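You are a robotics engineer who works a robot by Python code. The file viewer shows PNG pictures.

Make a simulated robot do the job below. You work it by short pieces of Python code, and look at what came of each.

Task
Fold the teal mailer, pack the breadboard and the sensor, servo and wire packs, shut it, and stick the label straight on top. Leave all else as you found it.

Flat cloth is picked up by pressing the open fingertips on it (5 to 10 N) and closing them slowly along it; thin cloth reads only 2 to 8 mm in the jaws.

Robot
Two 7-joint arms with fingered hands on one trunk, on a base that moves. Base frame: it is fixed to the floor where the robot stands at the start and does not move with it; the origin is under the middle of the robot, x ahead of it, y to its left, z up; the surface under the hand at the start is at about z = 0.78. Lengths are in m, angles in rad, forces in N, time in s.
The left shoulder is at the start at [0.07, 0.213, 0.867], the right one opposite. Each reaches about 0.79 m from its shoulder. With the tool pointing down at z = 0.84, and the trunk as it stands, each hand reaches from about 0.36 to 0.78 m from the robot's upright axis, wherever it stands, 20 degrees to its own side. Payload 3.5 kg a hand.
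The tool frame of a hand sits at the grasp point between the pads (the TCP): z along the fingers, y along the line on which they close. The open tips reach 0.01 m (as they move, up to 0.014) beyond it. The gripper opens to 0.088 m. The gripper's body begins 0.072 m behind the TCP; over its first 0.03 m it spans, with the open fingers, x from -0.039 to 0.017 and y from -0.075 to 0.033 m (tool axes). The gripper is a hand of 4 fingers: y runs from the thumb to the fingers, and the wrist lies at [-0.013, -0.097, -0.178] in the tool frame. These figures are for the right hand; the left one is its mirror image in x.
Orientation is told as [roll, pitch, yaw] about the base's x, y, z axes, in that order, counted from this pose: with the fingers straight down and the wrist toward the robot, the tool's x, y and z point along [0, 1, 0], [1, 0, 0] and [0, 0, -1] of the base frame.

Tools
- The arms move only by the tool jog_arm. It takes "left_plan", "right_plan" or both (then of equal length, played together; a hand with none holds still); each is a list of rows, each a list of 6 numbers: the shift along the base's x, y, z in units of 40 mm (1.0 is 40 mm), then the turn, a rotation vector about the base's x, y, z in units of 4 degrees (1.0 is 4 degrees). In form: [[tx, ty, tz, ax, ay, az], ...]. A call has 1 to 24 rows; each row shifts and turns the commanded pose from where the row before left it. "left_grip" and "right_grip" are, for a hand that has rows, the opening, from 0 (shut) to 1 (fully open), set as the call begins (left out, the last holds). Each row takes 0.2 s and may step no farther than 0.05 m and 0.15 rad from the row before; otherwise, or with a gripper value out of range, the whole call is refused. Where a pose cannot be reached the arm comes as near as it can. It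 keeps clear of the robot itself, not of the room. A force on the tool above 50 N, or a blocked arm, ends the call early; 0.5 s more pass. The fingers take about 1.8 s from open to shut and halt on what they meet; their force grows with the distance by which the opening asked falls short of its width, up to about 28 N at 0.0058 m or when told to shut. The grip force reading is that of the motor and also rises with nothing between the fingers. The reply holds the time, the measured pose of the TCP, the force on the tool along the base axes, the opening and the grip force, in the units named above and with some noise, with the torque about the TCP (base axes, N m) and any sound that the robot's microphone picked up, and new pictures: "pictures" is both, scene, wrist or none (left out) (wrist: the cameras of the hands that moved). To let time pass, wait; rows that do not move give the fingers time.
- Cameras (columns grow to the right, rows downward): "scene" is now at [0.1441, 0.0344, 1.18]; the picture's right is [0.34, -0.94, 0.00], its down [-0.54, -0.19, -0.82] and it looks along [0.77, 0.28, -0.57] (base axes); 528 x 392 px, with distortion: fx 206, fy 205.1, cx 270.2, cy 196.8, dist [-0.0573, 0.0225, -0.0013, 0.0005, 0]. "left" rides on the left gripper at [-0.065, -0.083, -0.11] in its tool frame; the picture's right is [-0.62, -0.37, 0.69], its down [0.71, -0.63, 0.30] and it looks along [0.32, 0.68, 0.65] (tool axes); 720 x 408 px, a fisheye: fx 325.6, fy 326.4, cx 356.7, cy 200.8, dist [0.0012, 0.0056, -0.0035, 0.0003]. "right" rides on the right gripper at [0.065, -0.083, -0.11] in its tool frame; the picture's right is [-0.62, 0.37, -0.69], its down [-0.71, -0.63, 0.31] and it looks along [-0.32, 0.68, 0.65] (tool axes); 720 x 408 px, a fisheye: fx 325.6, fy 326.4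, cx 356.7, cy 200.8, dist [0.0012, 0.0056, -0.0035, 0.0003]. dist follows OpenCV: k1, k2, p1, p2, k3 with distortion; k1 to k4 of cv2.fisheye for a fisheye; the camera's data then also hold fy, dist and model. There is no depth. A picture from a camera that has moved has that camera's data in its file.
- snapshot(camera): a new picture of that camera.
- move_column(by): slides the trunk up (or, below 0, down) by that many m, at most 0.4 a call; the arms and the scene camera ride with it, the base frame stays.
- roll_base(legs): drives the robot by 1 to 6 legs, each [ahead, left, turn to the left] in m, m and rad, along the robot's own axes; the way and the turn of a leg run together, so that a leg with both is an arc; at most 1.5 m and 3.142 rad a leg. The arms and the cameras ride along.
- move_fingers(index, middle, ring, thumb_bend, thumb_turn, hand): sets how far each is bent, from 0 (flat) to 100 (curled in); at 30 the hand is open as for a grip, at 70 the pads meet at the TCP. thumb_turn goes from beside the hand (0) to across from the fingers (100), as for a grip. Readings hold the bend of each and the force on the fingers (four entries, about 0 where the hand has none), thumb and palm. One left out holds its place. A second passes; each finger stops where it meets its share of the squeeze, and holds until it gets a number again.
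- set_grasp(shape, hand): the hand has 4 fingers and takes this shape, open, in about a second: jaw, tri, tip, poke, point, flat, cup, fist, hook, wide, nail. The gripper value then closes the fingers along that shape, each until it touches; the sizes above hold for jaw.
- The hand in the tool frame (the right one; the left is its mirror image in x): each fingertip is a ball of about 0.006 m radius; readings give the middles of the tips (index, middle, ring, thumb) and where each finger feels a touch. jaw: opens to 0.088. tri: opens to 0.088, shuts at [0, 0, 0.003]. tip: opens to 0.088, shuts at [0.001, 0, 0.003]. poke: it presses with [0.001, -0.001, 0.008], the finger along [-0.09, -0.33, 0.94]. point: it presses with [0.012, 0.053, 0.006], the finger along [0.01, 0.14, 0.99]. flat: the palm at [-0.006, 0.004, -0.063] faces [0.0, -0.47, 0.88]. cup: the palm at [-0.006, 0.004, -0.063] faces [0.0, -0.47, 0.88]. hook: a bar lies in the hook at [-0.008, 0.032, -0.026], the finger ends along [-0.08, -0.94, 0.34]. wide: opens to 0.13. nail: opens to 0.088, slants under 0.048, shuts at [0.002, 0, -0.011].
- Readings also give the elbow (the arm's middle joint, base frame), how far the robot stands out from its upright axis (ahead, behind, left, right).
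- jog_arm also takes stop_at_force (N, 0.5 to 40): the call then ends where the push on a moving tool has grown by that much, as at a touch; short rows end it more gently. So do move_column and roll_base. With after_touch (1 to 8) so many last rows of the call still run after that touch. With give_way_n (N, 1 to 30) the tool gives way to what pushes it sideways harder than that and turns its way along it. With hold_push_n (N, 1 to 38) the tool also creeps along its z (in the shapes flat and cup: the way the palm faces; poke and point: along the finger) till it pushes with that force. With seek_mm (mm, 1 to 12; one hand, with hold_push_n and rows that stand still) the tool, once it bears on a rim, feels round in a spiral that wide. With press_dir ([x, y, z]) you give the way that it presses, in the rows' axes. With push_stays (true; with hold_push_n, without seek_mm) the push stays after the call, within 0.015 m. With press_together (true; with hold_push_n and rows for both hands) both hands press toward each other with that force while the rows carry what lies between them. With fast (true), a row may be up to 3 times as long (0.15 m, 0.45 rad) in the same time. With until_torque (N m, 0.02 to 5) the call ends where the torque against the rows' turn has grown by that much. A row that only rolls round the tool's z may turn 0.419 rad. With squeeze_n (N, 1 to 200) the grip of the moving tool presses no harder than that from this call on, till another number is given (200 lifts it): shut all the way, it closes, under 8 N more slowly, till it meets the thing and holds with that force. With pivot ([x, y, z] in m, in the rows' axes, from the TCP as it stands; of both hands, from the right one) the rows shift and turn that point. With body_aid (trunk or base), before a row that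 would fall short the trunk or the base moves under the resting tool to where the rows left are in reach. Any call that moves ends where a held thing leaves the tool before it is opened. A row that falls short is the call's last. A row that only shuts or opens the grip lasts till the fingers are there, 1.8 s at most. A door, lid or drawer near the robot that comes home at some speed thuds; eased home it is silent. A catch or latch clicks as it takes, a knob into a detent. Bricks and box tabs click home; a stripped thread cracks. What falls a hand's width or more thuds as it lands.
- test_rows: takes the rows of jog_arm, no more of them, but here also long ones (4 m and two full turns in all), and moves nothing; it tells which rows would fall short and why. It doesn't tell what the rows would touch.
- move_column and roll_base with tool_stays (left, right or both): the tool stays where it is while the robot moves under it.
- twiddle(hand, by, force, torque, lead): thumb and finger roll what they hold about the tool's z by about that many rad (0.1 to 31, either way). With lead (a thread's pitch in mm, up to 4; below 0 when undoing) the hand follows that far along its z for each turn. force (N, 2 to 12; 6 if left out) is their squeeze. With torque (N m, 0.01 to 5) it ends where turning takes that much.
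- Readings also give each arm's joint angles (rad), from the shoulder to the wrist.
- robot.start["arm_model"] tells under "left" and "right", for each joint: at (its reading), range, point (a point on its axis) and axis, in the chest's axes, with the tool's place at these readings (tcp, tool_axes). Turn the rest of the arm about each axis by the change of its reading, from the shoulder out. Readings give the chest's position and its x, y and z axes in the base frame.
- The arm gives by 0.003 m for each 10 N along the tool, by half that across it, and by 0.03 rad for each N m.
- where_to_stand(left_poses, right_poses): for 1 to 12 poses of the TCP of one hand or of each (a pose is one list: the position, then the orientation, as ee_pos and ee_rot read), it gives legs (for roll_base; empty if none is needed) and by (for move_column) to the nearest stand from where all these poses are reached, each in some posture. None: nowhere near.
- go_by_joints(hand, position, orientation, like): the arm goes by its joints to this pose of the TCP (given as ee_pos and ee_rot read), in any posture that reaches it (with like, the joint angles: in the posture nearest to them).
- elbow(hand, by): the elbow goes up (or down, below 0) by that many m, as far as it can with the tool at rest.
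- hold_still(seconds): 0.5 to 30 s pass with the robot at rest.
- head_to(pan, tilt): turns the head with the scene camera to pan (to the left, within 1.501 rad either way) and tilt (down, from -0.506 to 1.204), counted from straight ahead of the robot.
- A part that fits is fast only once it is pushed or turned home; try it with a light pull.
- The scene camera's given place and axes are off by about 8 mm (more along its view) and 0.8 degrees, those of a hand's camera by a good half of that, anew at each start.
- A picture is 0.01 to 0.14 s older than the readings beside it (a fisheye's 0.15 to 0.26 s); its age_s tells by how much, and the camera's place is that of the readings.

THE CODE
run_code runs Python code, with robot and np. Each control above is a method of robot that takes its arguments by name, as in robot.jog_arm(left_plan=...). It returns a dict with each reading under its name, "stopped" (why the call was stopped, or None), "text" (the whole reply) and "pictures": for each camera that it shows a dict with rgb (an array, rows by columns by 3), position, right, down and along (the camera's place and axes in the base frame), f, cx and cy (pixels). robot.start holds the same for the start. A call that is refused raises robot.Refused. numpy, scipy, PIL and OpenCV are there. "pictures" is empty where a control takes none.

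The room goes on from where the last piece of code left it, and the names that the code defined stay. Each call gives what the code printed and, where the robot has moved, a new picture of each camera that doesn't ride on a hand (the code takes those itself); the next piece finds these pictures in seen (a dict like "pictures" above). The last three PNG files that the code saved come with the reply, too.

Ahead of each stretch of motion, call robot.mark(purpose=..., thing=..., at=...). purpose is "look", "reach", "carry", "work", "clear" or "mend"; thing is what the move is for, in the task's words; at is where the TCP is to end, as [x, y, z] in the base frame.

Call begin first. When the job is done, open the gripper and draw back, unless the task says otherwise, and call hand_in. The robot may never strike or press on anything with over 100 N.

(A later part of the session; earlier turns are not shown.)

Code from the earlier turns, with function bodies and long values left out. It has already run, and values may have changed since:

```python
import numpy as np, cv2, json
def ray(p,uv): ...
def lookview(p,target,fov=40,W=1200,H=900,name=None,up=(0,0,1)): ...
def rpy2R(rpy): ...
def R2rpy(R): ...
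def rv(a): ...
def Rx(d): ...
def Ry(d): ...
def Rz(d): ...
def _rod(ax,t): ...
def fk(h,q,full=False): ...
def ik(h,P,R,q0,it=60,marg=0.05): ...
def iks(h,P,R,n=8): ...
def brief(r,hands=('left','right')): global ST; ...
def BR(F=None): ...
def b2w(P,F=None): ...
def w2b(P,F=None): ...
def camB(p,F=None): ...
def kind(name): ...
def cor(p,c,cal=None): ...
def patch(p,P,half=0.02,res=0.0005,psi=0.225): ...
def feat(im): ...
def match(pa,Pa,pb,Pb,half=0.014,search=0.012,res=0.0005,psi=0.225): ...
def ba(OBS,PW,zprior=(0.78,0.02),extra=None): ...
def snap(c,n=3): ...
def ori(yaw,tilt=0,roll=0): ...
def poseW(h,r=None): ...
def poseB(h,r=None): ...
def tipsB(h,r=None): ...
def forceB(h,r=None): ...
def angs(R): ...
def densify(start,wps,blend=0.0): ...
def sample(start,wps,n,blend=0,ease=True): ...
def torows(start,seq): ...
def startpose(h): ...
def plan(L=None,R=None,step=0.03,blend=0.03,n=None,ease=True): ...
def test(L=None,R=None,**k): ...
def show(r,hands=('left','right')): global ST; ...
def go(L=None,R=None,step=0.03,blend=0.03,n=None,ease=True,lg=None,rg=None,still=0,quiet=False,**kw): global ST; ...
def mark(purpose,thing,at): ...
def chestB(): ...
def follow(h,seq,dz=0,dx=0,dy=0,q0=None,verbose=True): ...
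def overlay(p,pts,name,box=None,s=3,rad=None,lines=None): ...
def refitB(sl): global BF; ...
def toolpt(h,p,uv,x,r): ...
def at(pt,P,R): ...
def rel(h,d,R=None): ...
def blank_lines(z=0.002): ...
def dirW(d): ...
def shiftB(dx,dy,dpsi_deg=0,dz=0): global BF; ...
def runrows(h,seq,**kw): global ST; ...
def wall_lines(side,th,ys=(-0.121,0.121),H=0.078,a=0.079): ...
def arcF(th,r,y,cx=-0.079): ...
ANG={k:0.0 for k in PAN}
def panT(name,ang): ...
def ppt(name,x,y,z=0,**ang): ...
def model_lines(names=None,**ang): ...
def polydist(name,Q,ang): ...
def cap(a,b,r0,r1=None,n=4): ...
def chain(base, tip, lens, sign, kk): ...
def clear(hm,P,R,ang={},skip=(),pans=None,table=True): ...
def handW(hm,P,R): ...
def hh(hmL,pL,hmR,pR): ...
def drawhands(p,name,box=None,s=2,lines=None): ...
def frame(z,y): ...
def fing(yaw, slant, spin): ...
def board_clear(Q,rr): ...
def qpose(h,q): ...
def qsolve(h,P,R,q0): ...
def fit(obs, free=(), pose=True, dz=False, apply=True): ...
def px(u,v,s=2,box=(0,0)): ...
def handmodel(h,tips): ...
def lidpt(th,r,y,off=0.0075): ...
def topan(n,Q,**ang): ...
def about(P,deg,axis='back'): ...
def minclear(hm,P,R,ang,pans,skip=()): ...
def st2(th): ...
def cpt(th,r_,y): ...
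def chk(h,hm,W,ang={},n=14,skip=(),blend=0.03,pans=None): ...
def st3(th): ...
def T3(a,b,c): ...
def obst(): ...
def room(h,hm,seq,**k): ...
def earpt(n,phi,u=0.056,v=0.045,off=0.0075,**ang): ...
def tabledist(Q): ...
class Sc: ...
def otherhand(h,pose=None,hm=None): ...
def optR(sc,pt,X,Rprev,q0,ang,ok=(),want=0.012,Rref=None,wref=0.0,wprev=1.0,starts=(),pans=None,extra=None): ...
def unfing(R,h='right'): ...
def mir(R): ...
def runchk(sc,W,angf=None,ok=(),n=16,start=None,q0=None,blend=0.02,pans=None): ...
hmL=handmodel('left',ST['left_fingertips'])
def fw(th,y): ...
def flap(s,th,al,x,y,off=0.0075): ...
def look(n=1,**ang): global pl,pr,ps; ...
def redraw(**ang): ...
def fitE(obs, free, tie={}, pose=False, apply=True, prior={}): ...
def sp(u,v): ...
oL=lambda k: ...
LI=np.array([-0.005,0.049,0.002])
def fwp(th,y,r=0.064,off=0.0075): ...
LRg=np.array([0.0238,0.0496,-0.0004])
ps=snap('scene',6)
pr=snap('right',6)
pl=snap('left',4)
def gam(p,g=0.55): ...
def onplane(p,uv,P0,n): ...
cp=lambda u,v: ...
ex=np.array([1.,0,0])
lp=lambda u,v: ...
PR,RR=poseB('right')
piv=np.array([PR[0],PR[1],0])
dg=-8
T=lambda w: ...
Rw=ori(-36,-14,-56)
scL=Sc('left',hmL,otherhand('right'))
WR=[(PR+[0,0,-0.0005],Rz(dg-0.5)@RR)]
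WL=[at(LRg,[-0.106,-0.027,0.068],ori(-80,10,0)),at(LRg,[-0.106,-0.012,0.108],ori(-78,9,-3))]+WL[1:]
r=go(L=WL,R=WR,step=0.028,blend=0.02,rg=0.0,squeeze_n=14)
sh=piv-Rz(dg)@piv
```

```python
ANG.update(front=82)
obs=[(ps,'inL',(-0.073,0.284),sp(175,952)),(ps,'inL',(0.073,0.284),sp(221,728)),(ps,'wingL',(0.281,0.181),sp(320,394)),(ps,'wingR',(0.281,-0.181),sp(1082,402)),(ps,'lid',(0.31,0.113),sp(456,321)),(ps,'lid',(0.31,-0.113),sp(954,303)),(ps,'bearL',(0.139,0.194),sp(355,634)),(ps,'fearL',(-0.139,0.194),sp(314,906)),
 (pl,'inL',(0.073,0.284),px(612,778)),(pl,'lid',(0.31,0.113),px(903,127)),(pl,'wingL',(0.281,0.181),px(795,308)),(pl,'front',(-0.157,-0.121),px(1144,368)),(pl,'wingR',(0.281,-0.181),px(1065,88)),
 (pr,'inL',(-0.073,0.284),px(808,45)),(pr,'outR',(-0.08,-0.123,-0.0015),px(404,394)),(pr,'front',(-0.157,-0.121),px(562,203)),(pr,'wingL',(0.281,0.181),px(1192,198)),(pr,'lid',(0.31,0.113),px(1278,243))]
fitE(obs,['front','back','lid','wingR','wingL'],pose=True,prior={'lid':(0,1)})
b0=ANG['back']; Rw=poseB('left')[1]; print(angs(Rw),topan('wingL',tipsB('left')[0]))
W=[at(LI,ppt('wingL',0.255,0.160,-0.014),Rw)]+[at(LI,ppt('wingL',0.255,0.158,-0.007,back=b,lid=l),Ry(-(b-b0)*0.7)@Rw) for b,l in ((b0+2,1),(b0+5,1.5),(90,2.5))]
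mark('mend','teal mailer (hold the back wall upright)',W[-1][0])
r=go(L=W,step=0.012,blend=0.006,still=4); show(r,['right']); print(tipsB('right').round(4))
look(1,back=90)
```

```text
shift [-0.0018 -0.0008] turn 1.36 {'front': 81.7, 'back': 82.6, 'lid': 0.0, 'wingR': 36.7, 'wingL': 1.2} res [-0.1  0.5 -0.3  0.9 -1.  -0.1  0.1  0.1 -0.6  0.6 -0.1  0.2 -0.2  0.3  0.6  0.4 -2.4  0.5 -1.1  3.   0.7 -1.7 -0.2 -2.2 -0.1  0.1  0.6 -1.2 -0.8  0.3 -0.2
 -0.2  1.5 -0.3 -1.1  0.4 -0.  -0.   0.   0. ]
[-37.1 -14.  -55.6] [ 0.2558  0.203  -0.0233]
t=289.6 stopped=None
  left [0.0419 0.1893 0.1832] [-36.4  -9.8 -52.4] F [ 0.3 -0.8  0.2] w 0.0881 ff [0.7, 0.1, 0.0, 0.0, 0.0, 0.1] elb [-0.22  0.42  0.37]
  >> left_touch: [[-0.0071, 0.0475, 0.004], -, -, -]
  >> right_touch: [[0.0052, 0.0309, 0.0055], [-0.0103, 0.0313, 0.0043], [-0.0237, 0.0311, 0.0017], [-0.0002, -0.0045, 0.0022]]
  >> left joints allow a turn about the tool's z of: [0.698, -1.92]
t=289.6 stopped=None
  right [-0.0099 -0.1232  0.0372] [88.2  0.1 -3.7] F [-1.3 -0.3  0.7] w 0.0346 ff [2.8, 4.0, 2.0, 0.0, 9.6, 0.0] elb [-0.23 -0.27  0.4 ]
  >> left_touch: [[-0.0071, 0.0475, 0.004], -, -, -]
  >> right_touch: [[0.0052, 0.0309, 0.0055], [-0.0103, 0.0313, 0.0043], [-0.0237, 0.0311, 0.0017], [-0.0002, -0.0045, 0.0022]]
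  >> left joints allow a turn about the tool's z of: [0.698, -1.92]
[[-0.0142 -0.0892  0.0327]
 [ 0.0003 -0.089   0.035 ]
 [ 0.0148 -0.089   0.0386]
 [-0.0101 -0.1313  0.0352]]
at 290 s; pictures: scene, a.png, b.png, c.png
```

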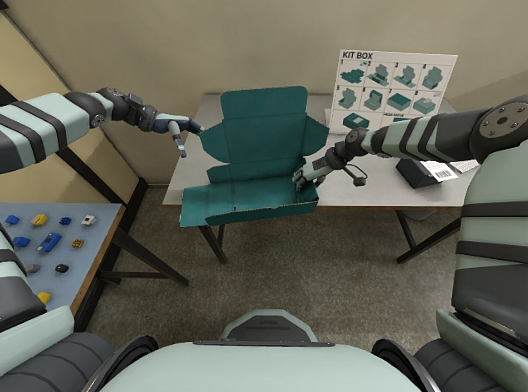

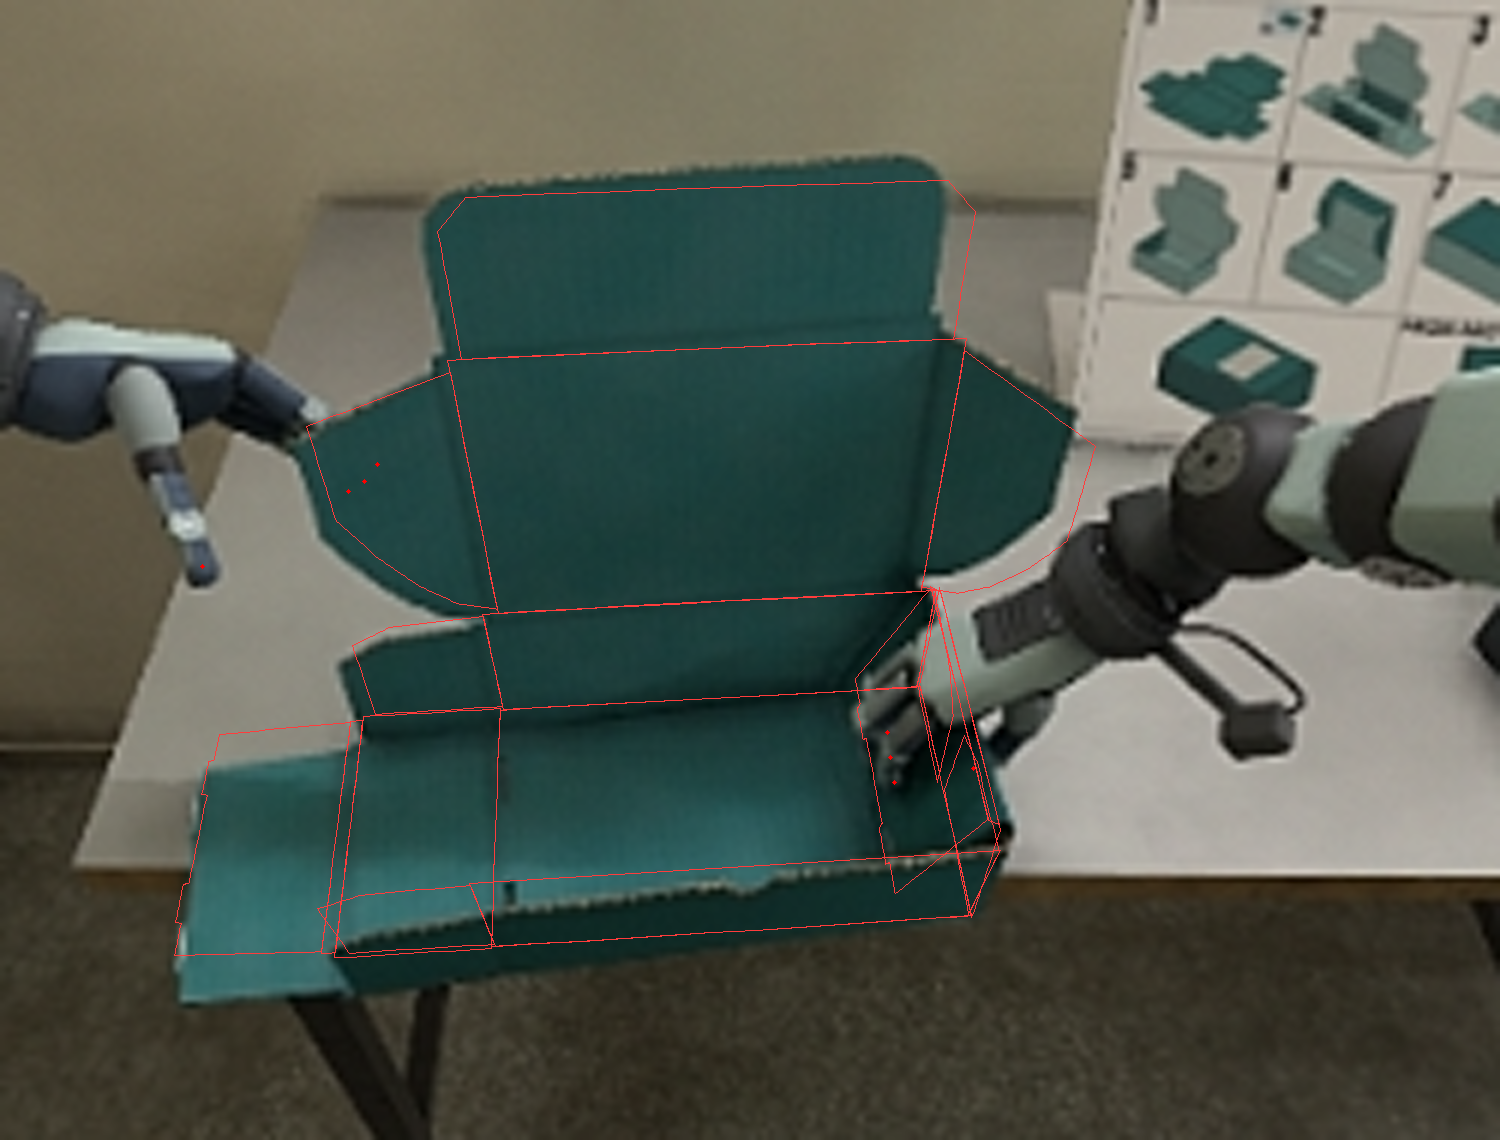

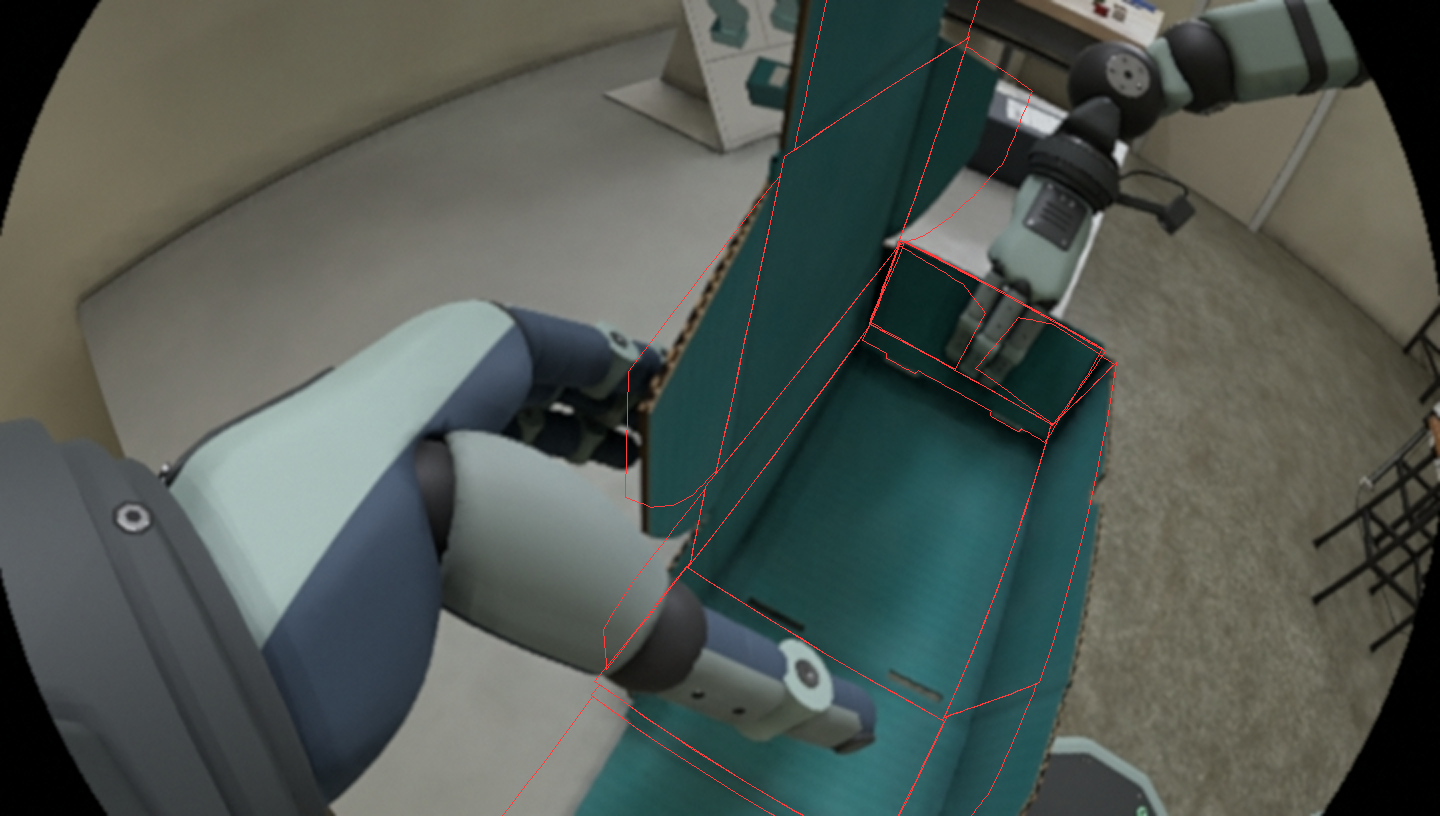

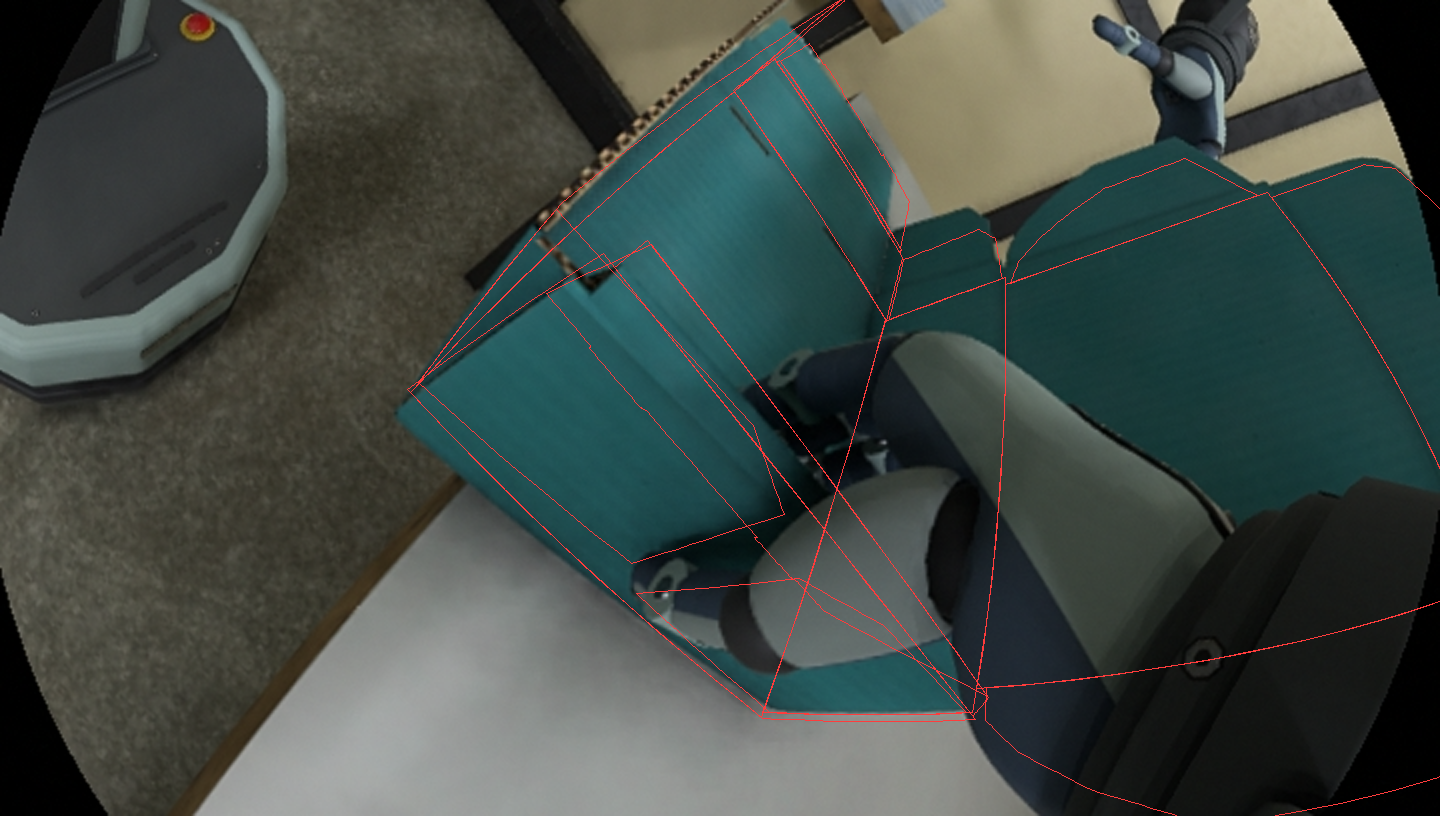

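```python
ANG.update(back=85)
obs=[(ps,'inL',(-0.073,0.284),sp(180,1004)),(ps,'inL',(0.073,0.284),sp(204,770)),(ps,'wingL',(0.281,0.181),sp(294,446)),(ps,'wingR',(0.281,-0.181),sp(1077,414)),(ps,'lid',(0.31,0.113),sp(432,358)),(ps,'lid',(0.31,-0.113),sp(942,317)),(ps,'bearL',(0.139,0.194),sp(338,666)),(ps,'fearL',(-0.139,0.194),sp(328,950)),
 (pl,'inL',(0.073,0.284),(0.076,0.209),px(578,812)),(pl,'lid',(0.31,0.113),px(775,155)),(pl,'wingL',(0.281,0.181),px(647,405)),(pl,'front',(-0.157,-0.121),px(1116,367)),(pl,'wingR',(0.281,-0.181),px(998,70)),
 (pr,'inL',(-0.073,0.284),px(784,18)),(pr,'outR',(-0.08,-0.123,-0.0015),px(397,411)),(pr,'front',(-0.157,-0.121),px(535,228)),(pr,'wingL',(0.281,0.181),px(1174,137)),(pr,'lid',(0.31,0.113),px(1268,181)),(pr,'bearL',(0.139,0.194),px(972,208))]
fitE(obs,['front','back','lid','wingR','wingL'],pose=True,prior={'lid':(1,2)})
pl=snap('left',8); ps=snap('scene',6)
overlay(gam(pl,0.45),[],'a.png',box=(410,100,570,240),s=8)
overlay(gam(pl,0.45),[],'b.png',box=(410,100,570,240),s=8,lines=model_lines(['base','front','back','outR','inR','brR'],brR=58,inR=99))
overlay(gam(ps),[],'c.png',box=(275,145,335,220),s=14,lines=model_lines(['base','front','back','outR','inR','brR'],brR=58,inR=99))
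print(tipsB('right').round(4))
```

```text
shift [-0.0069 -0.0007] turn 4.09 {'front': 80.3, 'back': 84.9, 'lid': 2.1, 'wingR': 30.6, 'wingL': 3.9} res [-0.3 -0.4  0.1  0.3 -0.3 -0.9  0.9 -0.9  0.4  0.6  0.6  0.3  0.3  0.2  0.2 -0.2  1.6 -0.5  5.   1.  -0.1  0.1 -5.2 -0.4  1.4  1.1 -1.4 -1.1  2.3  1.1 -2.3
  1.2  2.  -3.1  3.2 -2.1 -0.8 -0.  -0.   0.   0.6]
[[-0.0136 -0.0877  0.0327]
 [ 0.0009 -0.0885  0.035 ]
 [ 0.0154 -0.0896  0.0386]
 [-0.0124 -0.13    0.0352]]
at 290 s; pictures: a.png, b.png, c.png
```

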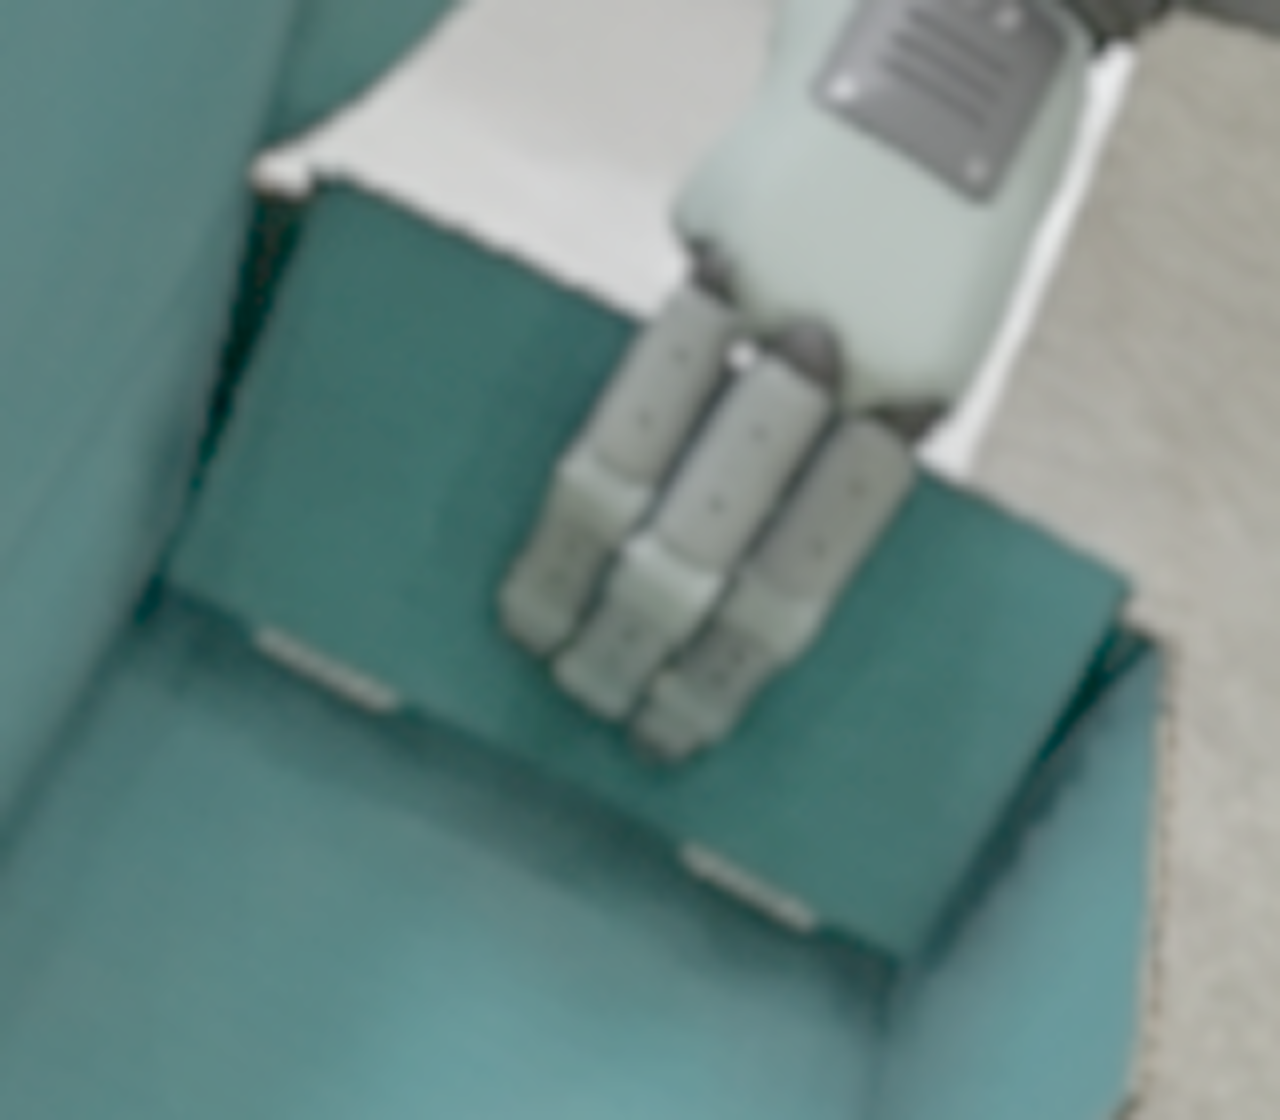

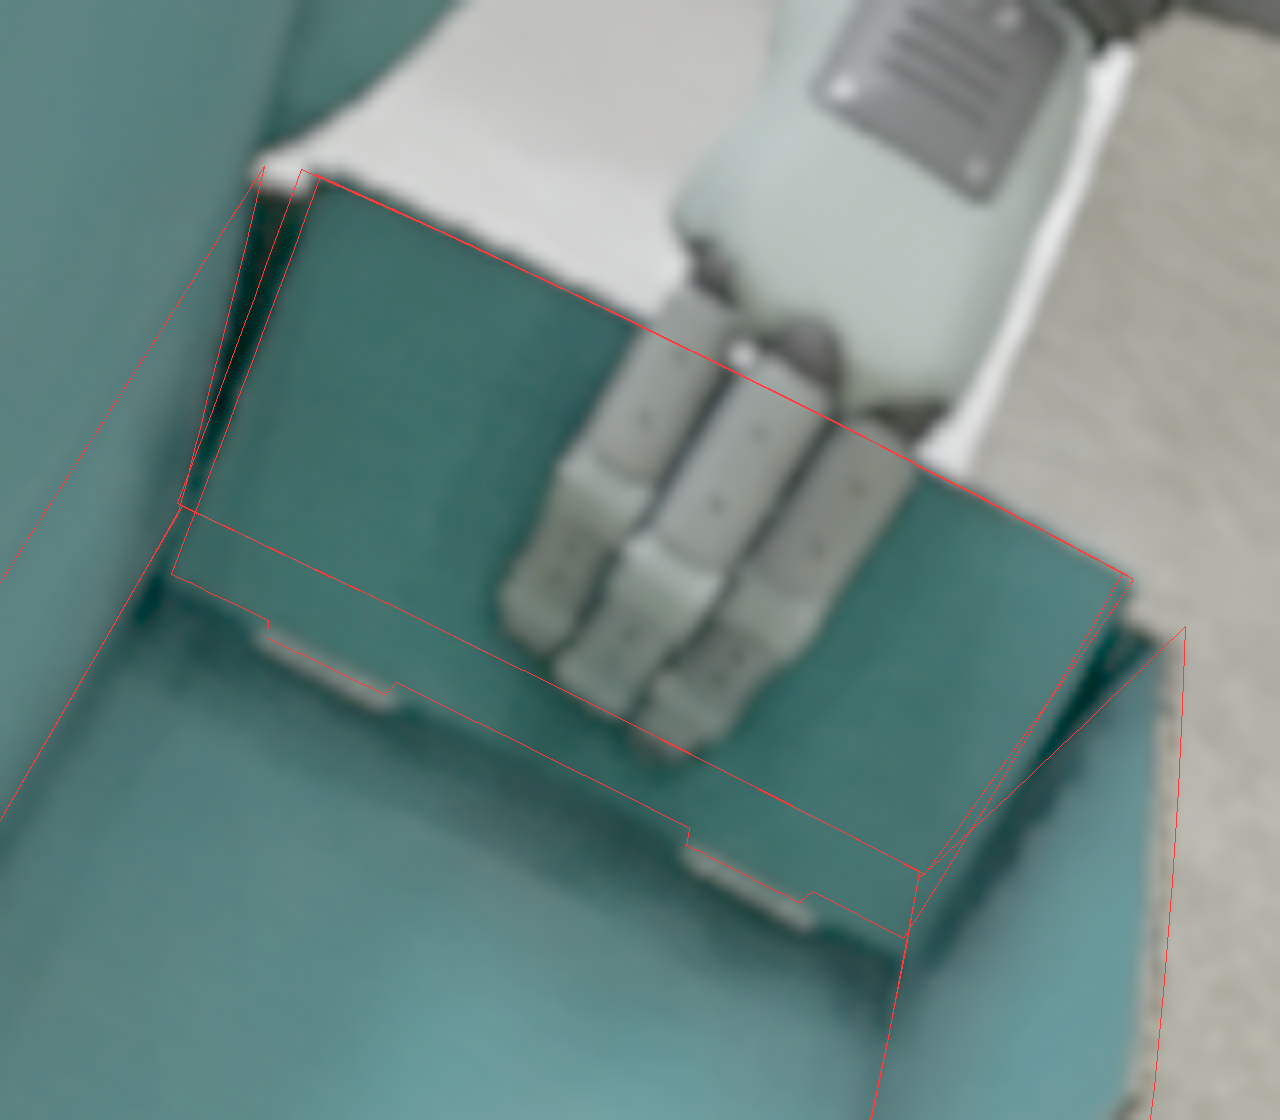

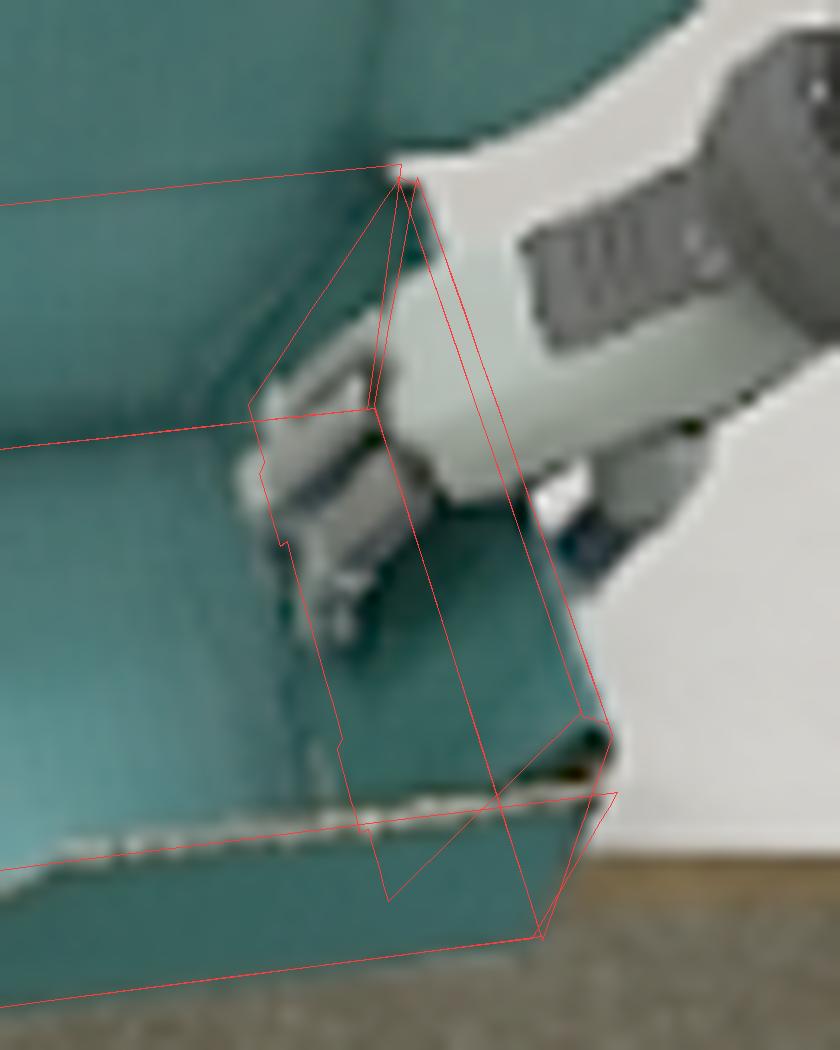

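```python
mark('work','teal mailer (press the right inner wall out against the ears)',poseB('right')[0])
r=go(R=[rel('right',[0,0,0])],n=1,still=4,rg=0.0,squeeze_n=200); print(tipsB('right').round(4), r['right_bend'], r['right_finger_force'])
for i in range(3):
    r=robot.hold_still(seconds=0.8); ST=r; T_=tipsB('right'); print(r['time_s'],r['right_width'],r['right_finger forces'],r['left_finger forces'][0],(T_[1]-T_[3]).round(4),forceB('right').round(1),[l for l in r['text'].split('\n') if 'sound' in l or 'click' in l])
look(2)
```

```text
t=291.1 stopped=None
  right [-0.0118 -0.1219  0.0369] [84.2 -0.  -3.5] F [-0.8 -0.2  0.7] w 0.0314 ff [9.2, 6.7, 3.3, 0.0, 21.9, 0.0] elb [-0.25 -0.26  0.4 ]
  >> left_touch: [[-0.0063, 0.0435, 0.0054], -, -, -]
  >> right_touch: [[0.004, 0.0295, 0.0049], [-0.0105, 0.0296, 0.0051], [-0.0233, 0.0301, 0.0019], [-0.0003, -0.0016, 0.0011]]
  >> right joints allow a turn about the tool's z of: [3.316, -2.443]
[[-0.0134 -0.0898  0.0318]
 [ 0.0014 -0.0908  0.0352]
 [ 0.0143 -0.0915  0.0383]
 [-0.0122 -0.1279  0.0358]] [46.0, 45.0, 46.0, 69.0, 100.0] 28.2
291.9 0.0314 [9.1, 6.7, 3.1, 0.1, 22.0, 0.0] 0.7 [ 0.0136  0.037  -0.0006] [ 0.1 -0.9  1. ] []
292.7 0.0316 [8.9, 6.4, 3.1, 0.0, 21.3, 0.1] 0.8 [0.0148 0.0364 0.0002] [-0.  -0.3  1. ] []
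293.5 0.0313 [8.6, 6.5, 3.5, 0.1, 20.9, 0.1] 1.3 [0.0148 0.0364 0.0002] [-1.4 -0.2  1.7] []
at 293 s; pictures: scene, a.png, b.png, c.png
```

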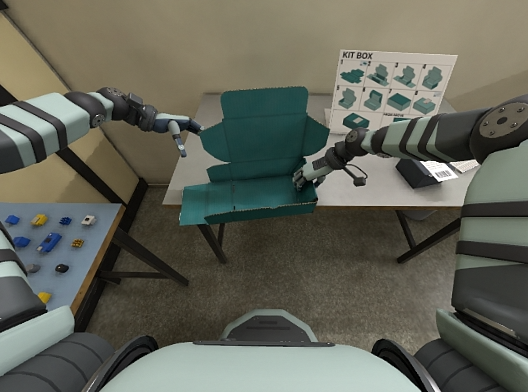

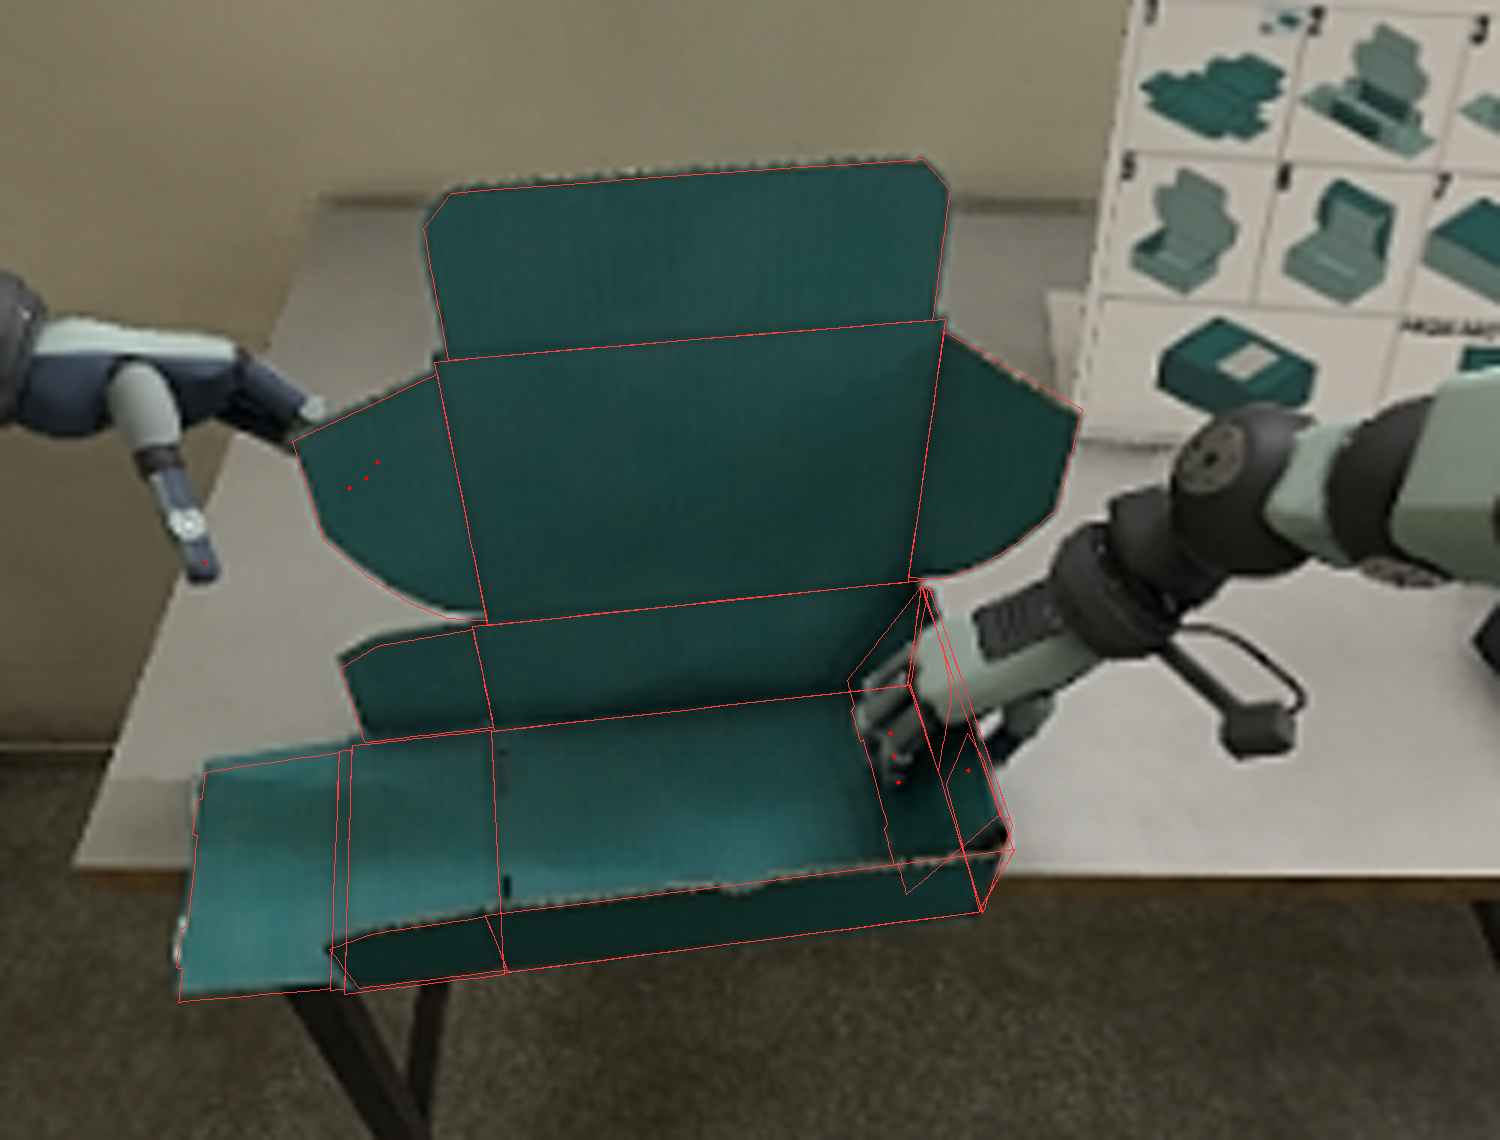

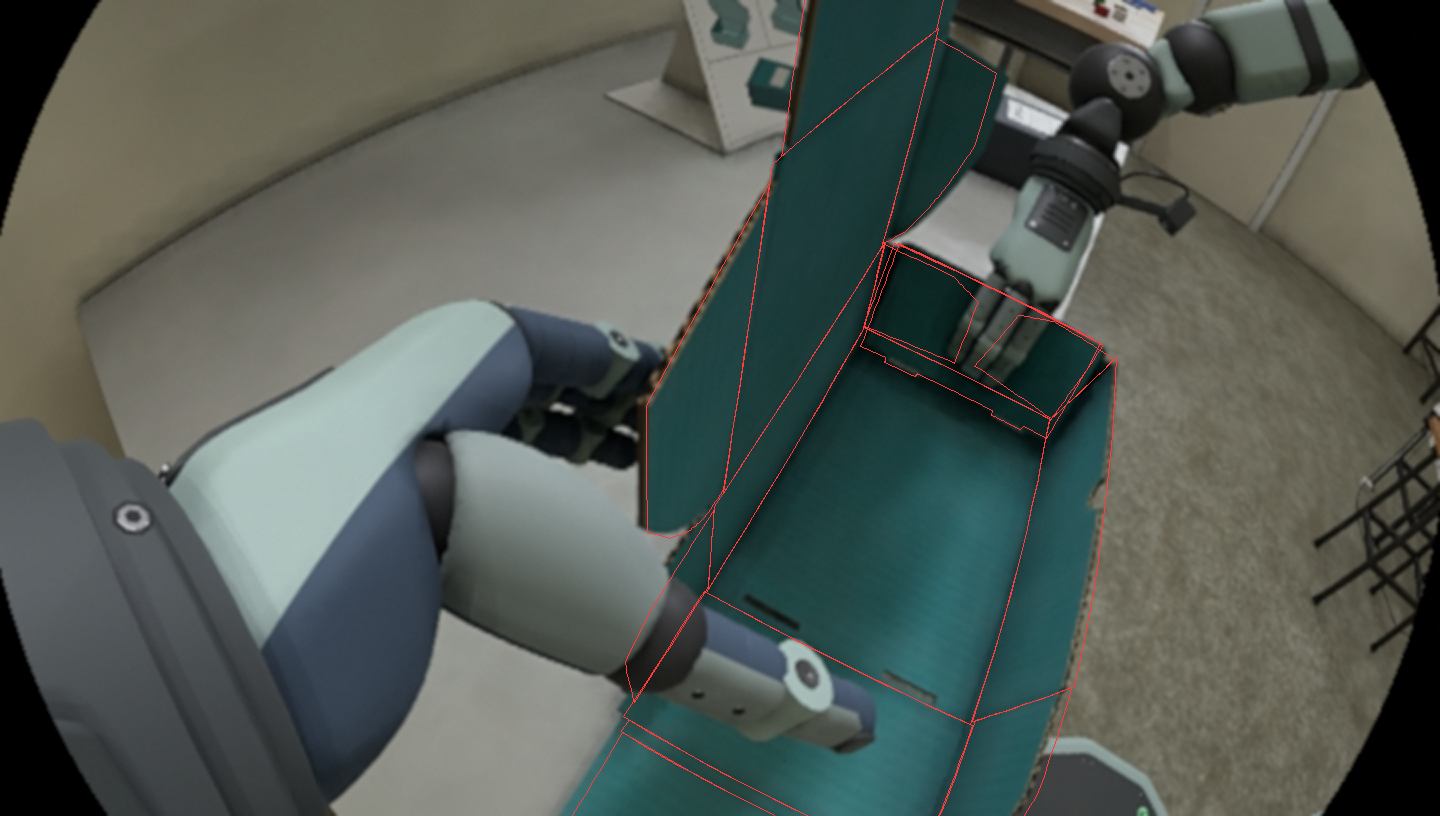

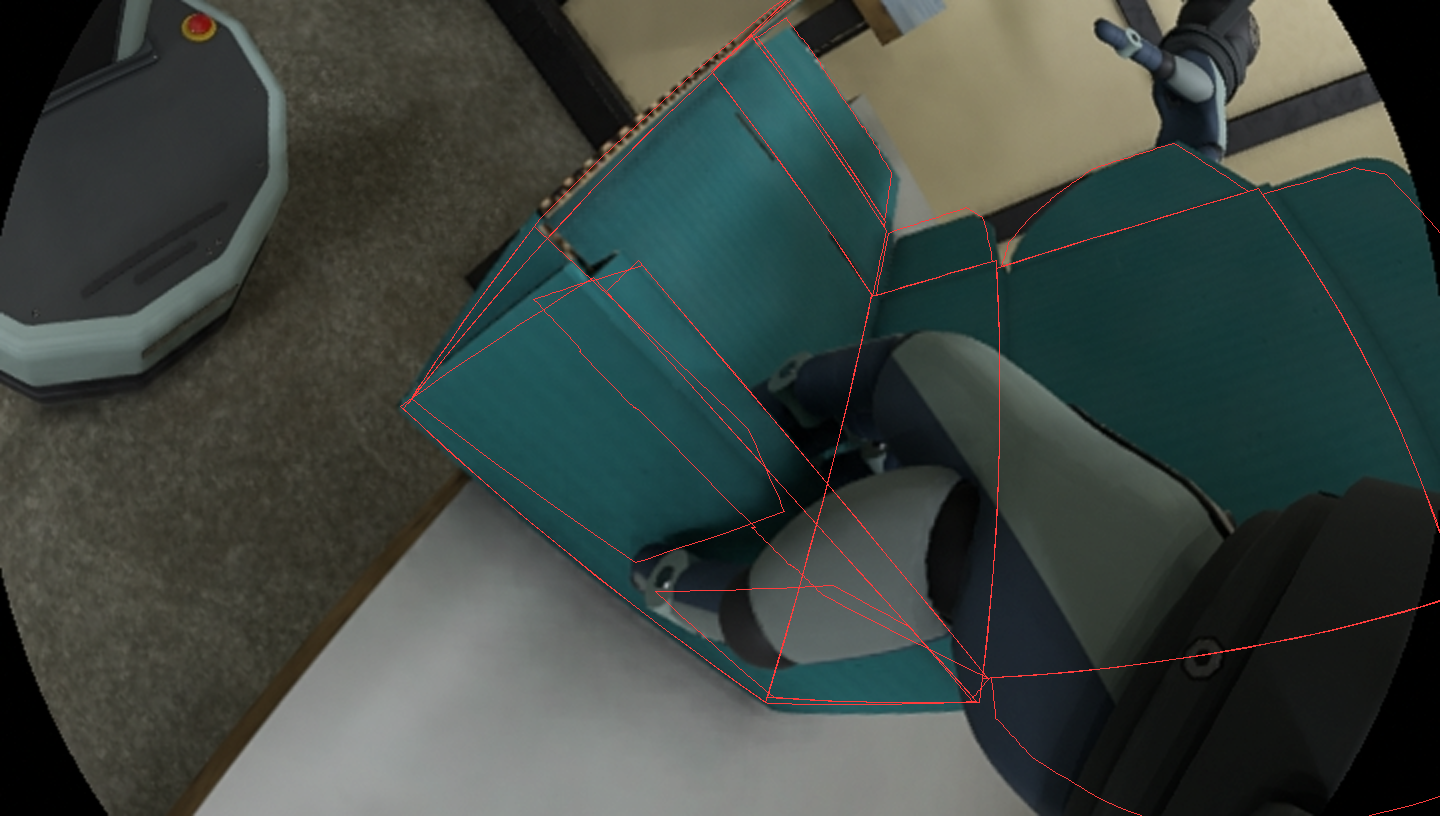

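```python
print([l for l in ST['text'].split('\n') if 'moment' in l])
Pm=np.array(ST['right_fingertips'][1]); X=tipsB('right')[1]
mark('work','teal mailer (press the top of the right wall down)',X)
r=go(R=[rel('right',[0,0,0])],n=1,still=2,rg=0.0,squeeze_n=4)
W=[at(Pm,X+[0,0.001,-0.002],ori(88,15,-1))]
r=go(R=W,n=8,ease=False,stop_at_force=12); print(tipsB('right').round(4), r['right_bend'], r['right_finger_force'])
look(1)
```

```text
['left_moment: [-0.03, -0.04, 0.05]', 'right_moment: [0.04, -0.03, 0.25]']
t=294.6 stopped=None
  right [-0.0116 -0.1215  0.0369] [84.1  0.1 -3.7] F [-0.1  0.1  1. ] w 0.0335 ff [0.1, 2.4, 1.2, 0.1, 3.3, 0.0] elb [-0.25 -0.26  0.4 ]
  >> left_touch: [[-0.0057, 0.0451, 0.0063], -, -, -]
  >> right_touch: [-, [-0.009, 0.0297, 0.005], [-0.0229, 0.0301, 0.0021], [0.0003, -0.0026, 0.0019]]
  >> right joints allow a turn about the tool's z of: [3.316, -2.443]
t=296.7 stopped=None
  right [-0.0094 -0.1226  0.0285] [87.9 14.8 -1. ] F [-1.1 -0.3  3.3] w 0.0347 ff [0.1, 1.7, 1.1, 0.1, 2.6, 0.0] elb [-0.24 -0.3   0.34]
  >> left_touch: [[-0.0073, 0.0372, 0.0083], -, -, -]
  >> right_touch: [-, [-0.0105, 0.0297, 0.004], [-0.0231, 0.0307, 0.0009], [0.0016, -0.0021, 0.0026]]
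  >> right joints allow a turn about the tool's z of: [5.76, -2.269]
[[-0.0136 -0.0887  0.0345]
 [ 0.0016 -0.0878  0.0353]
 [ 0.0152 -0.0893  0.038 ]
 [-0.0099 -0.1282  0.0248]] [44.0, 44.0, 44.0, 68.0, 100.0] 3.7
at 297 s; pictures: scene, a.png, b.png, c.png
```

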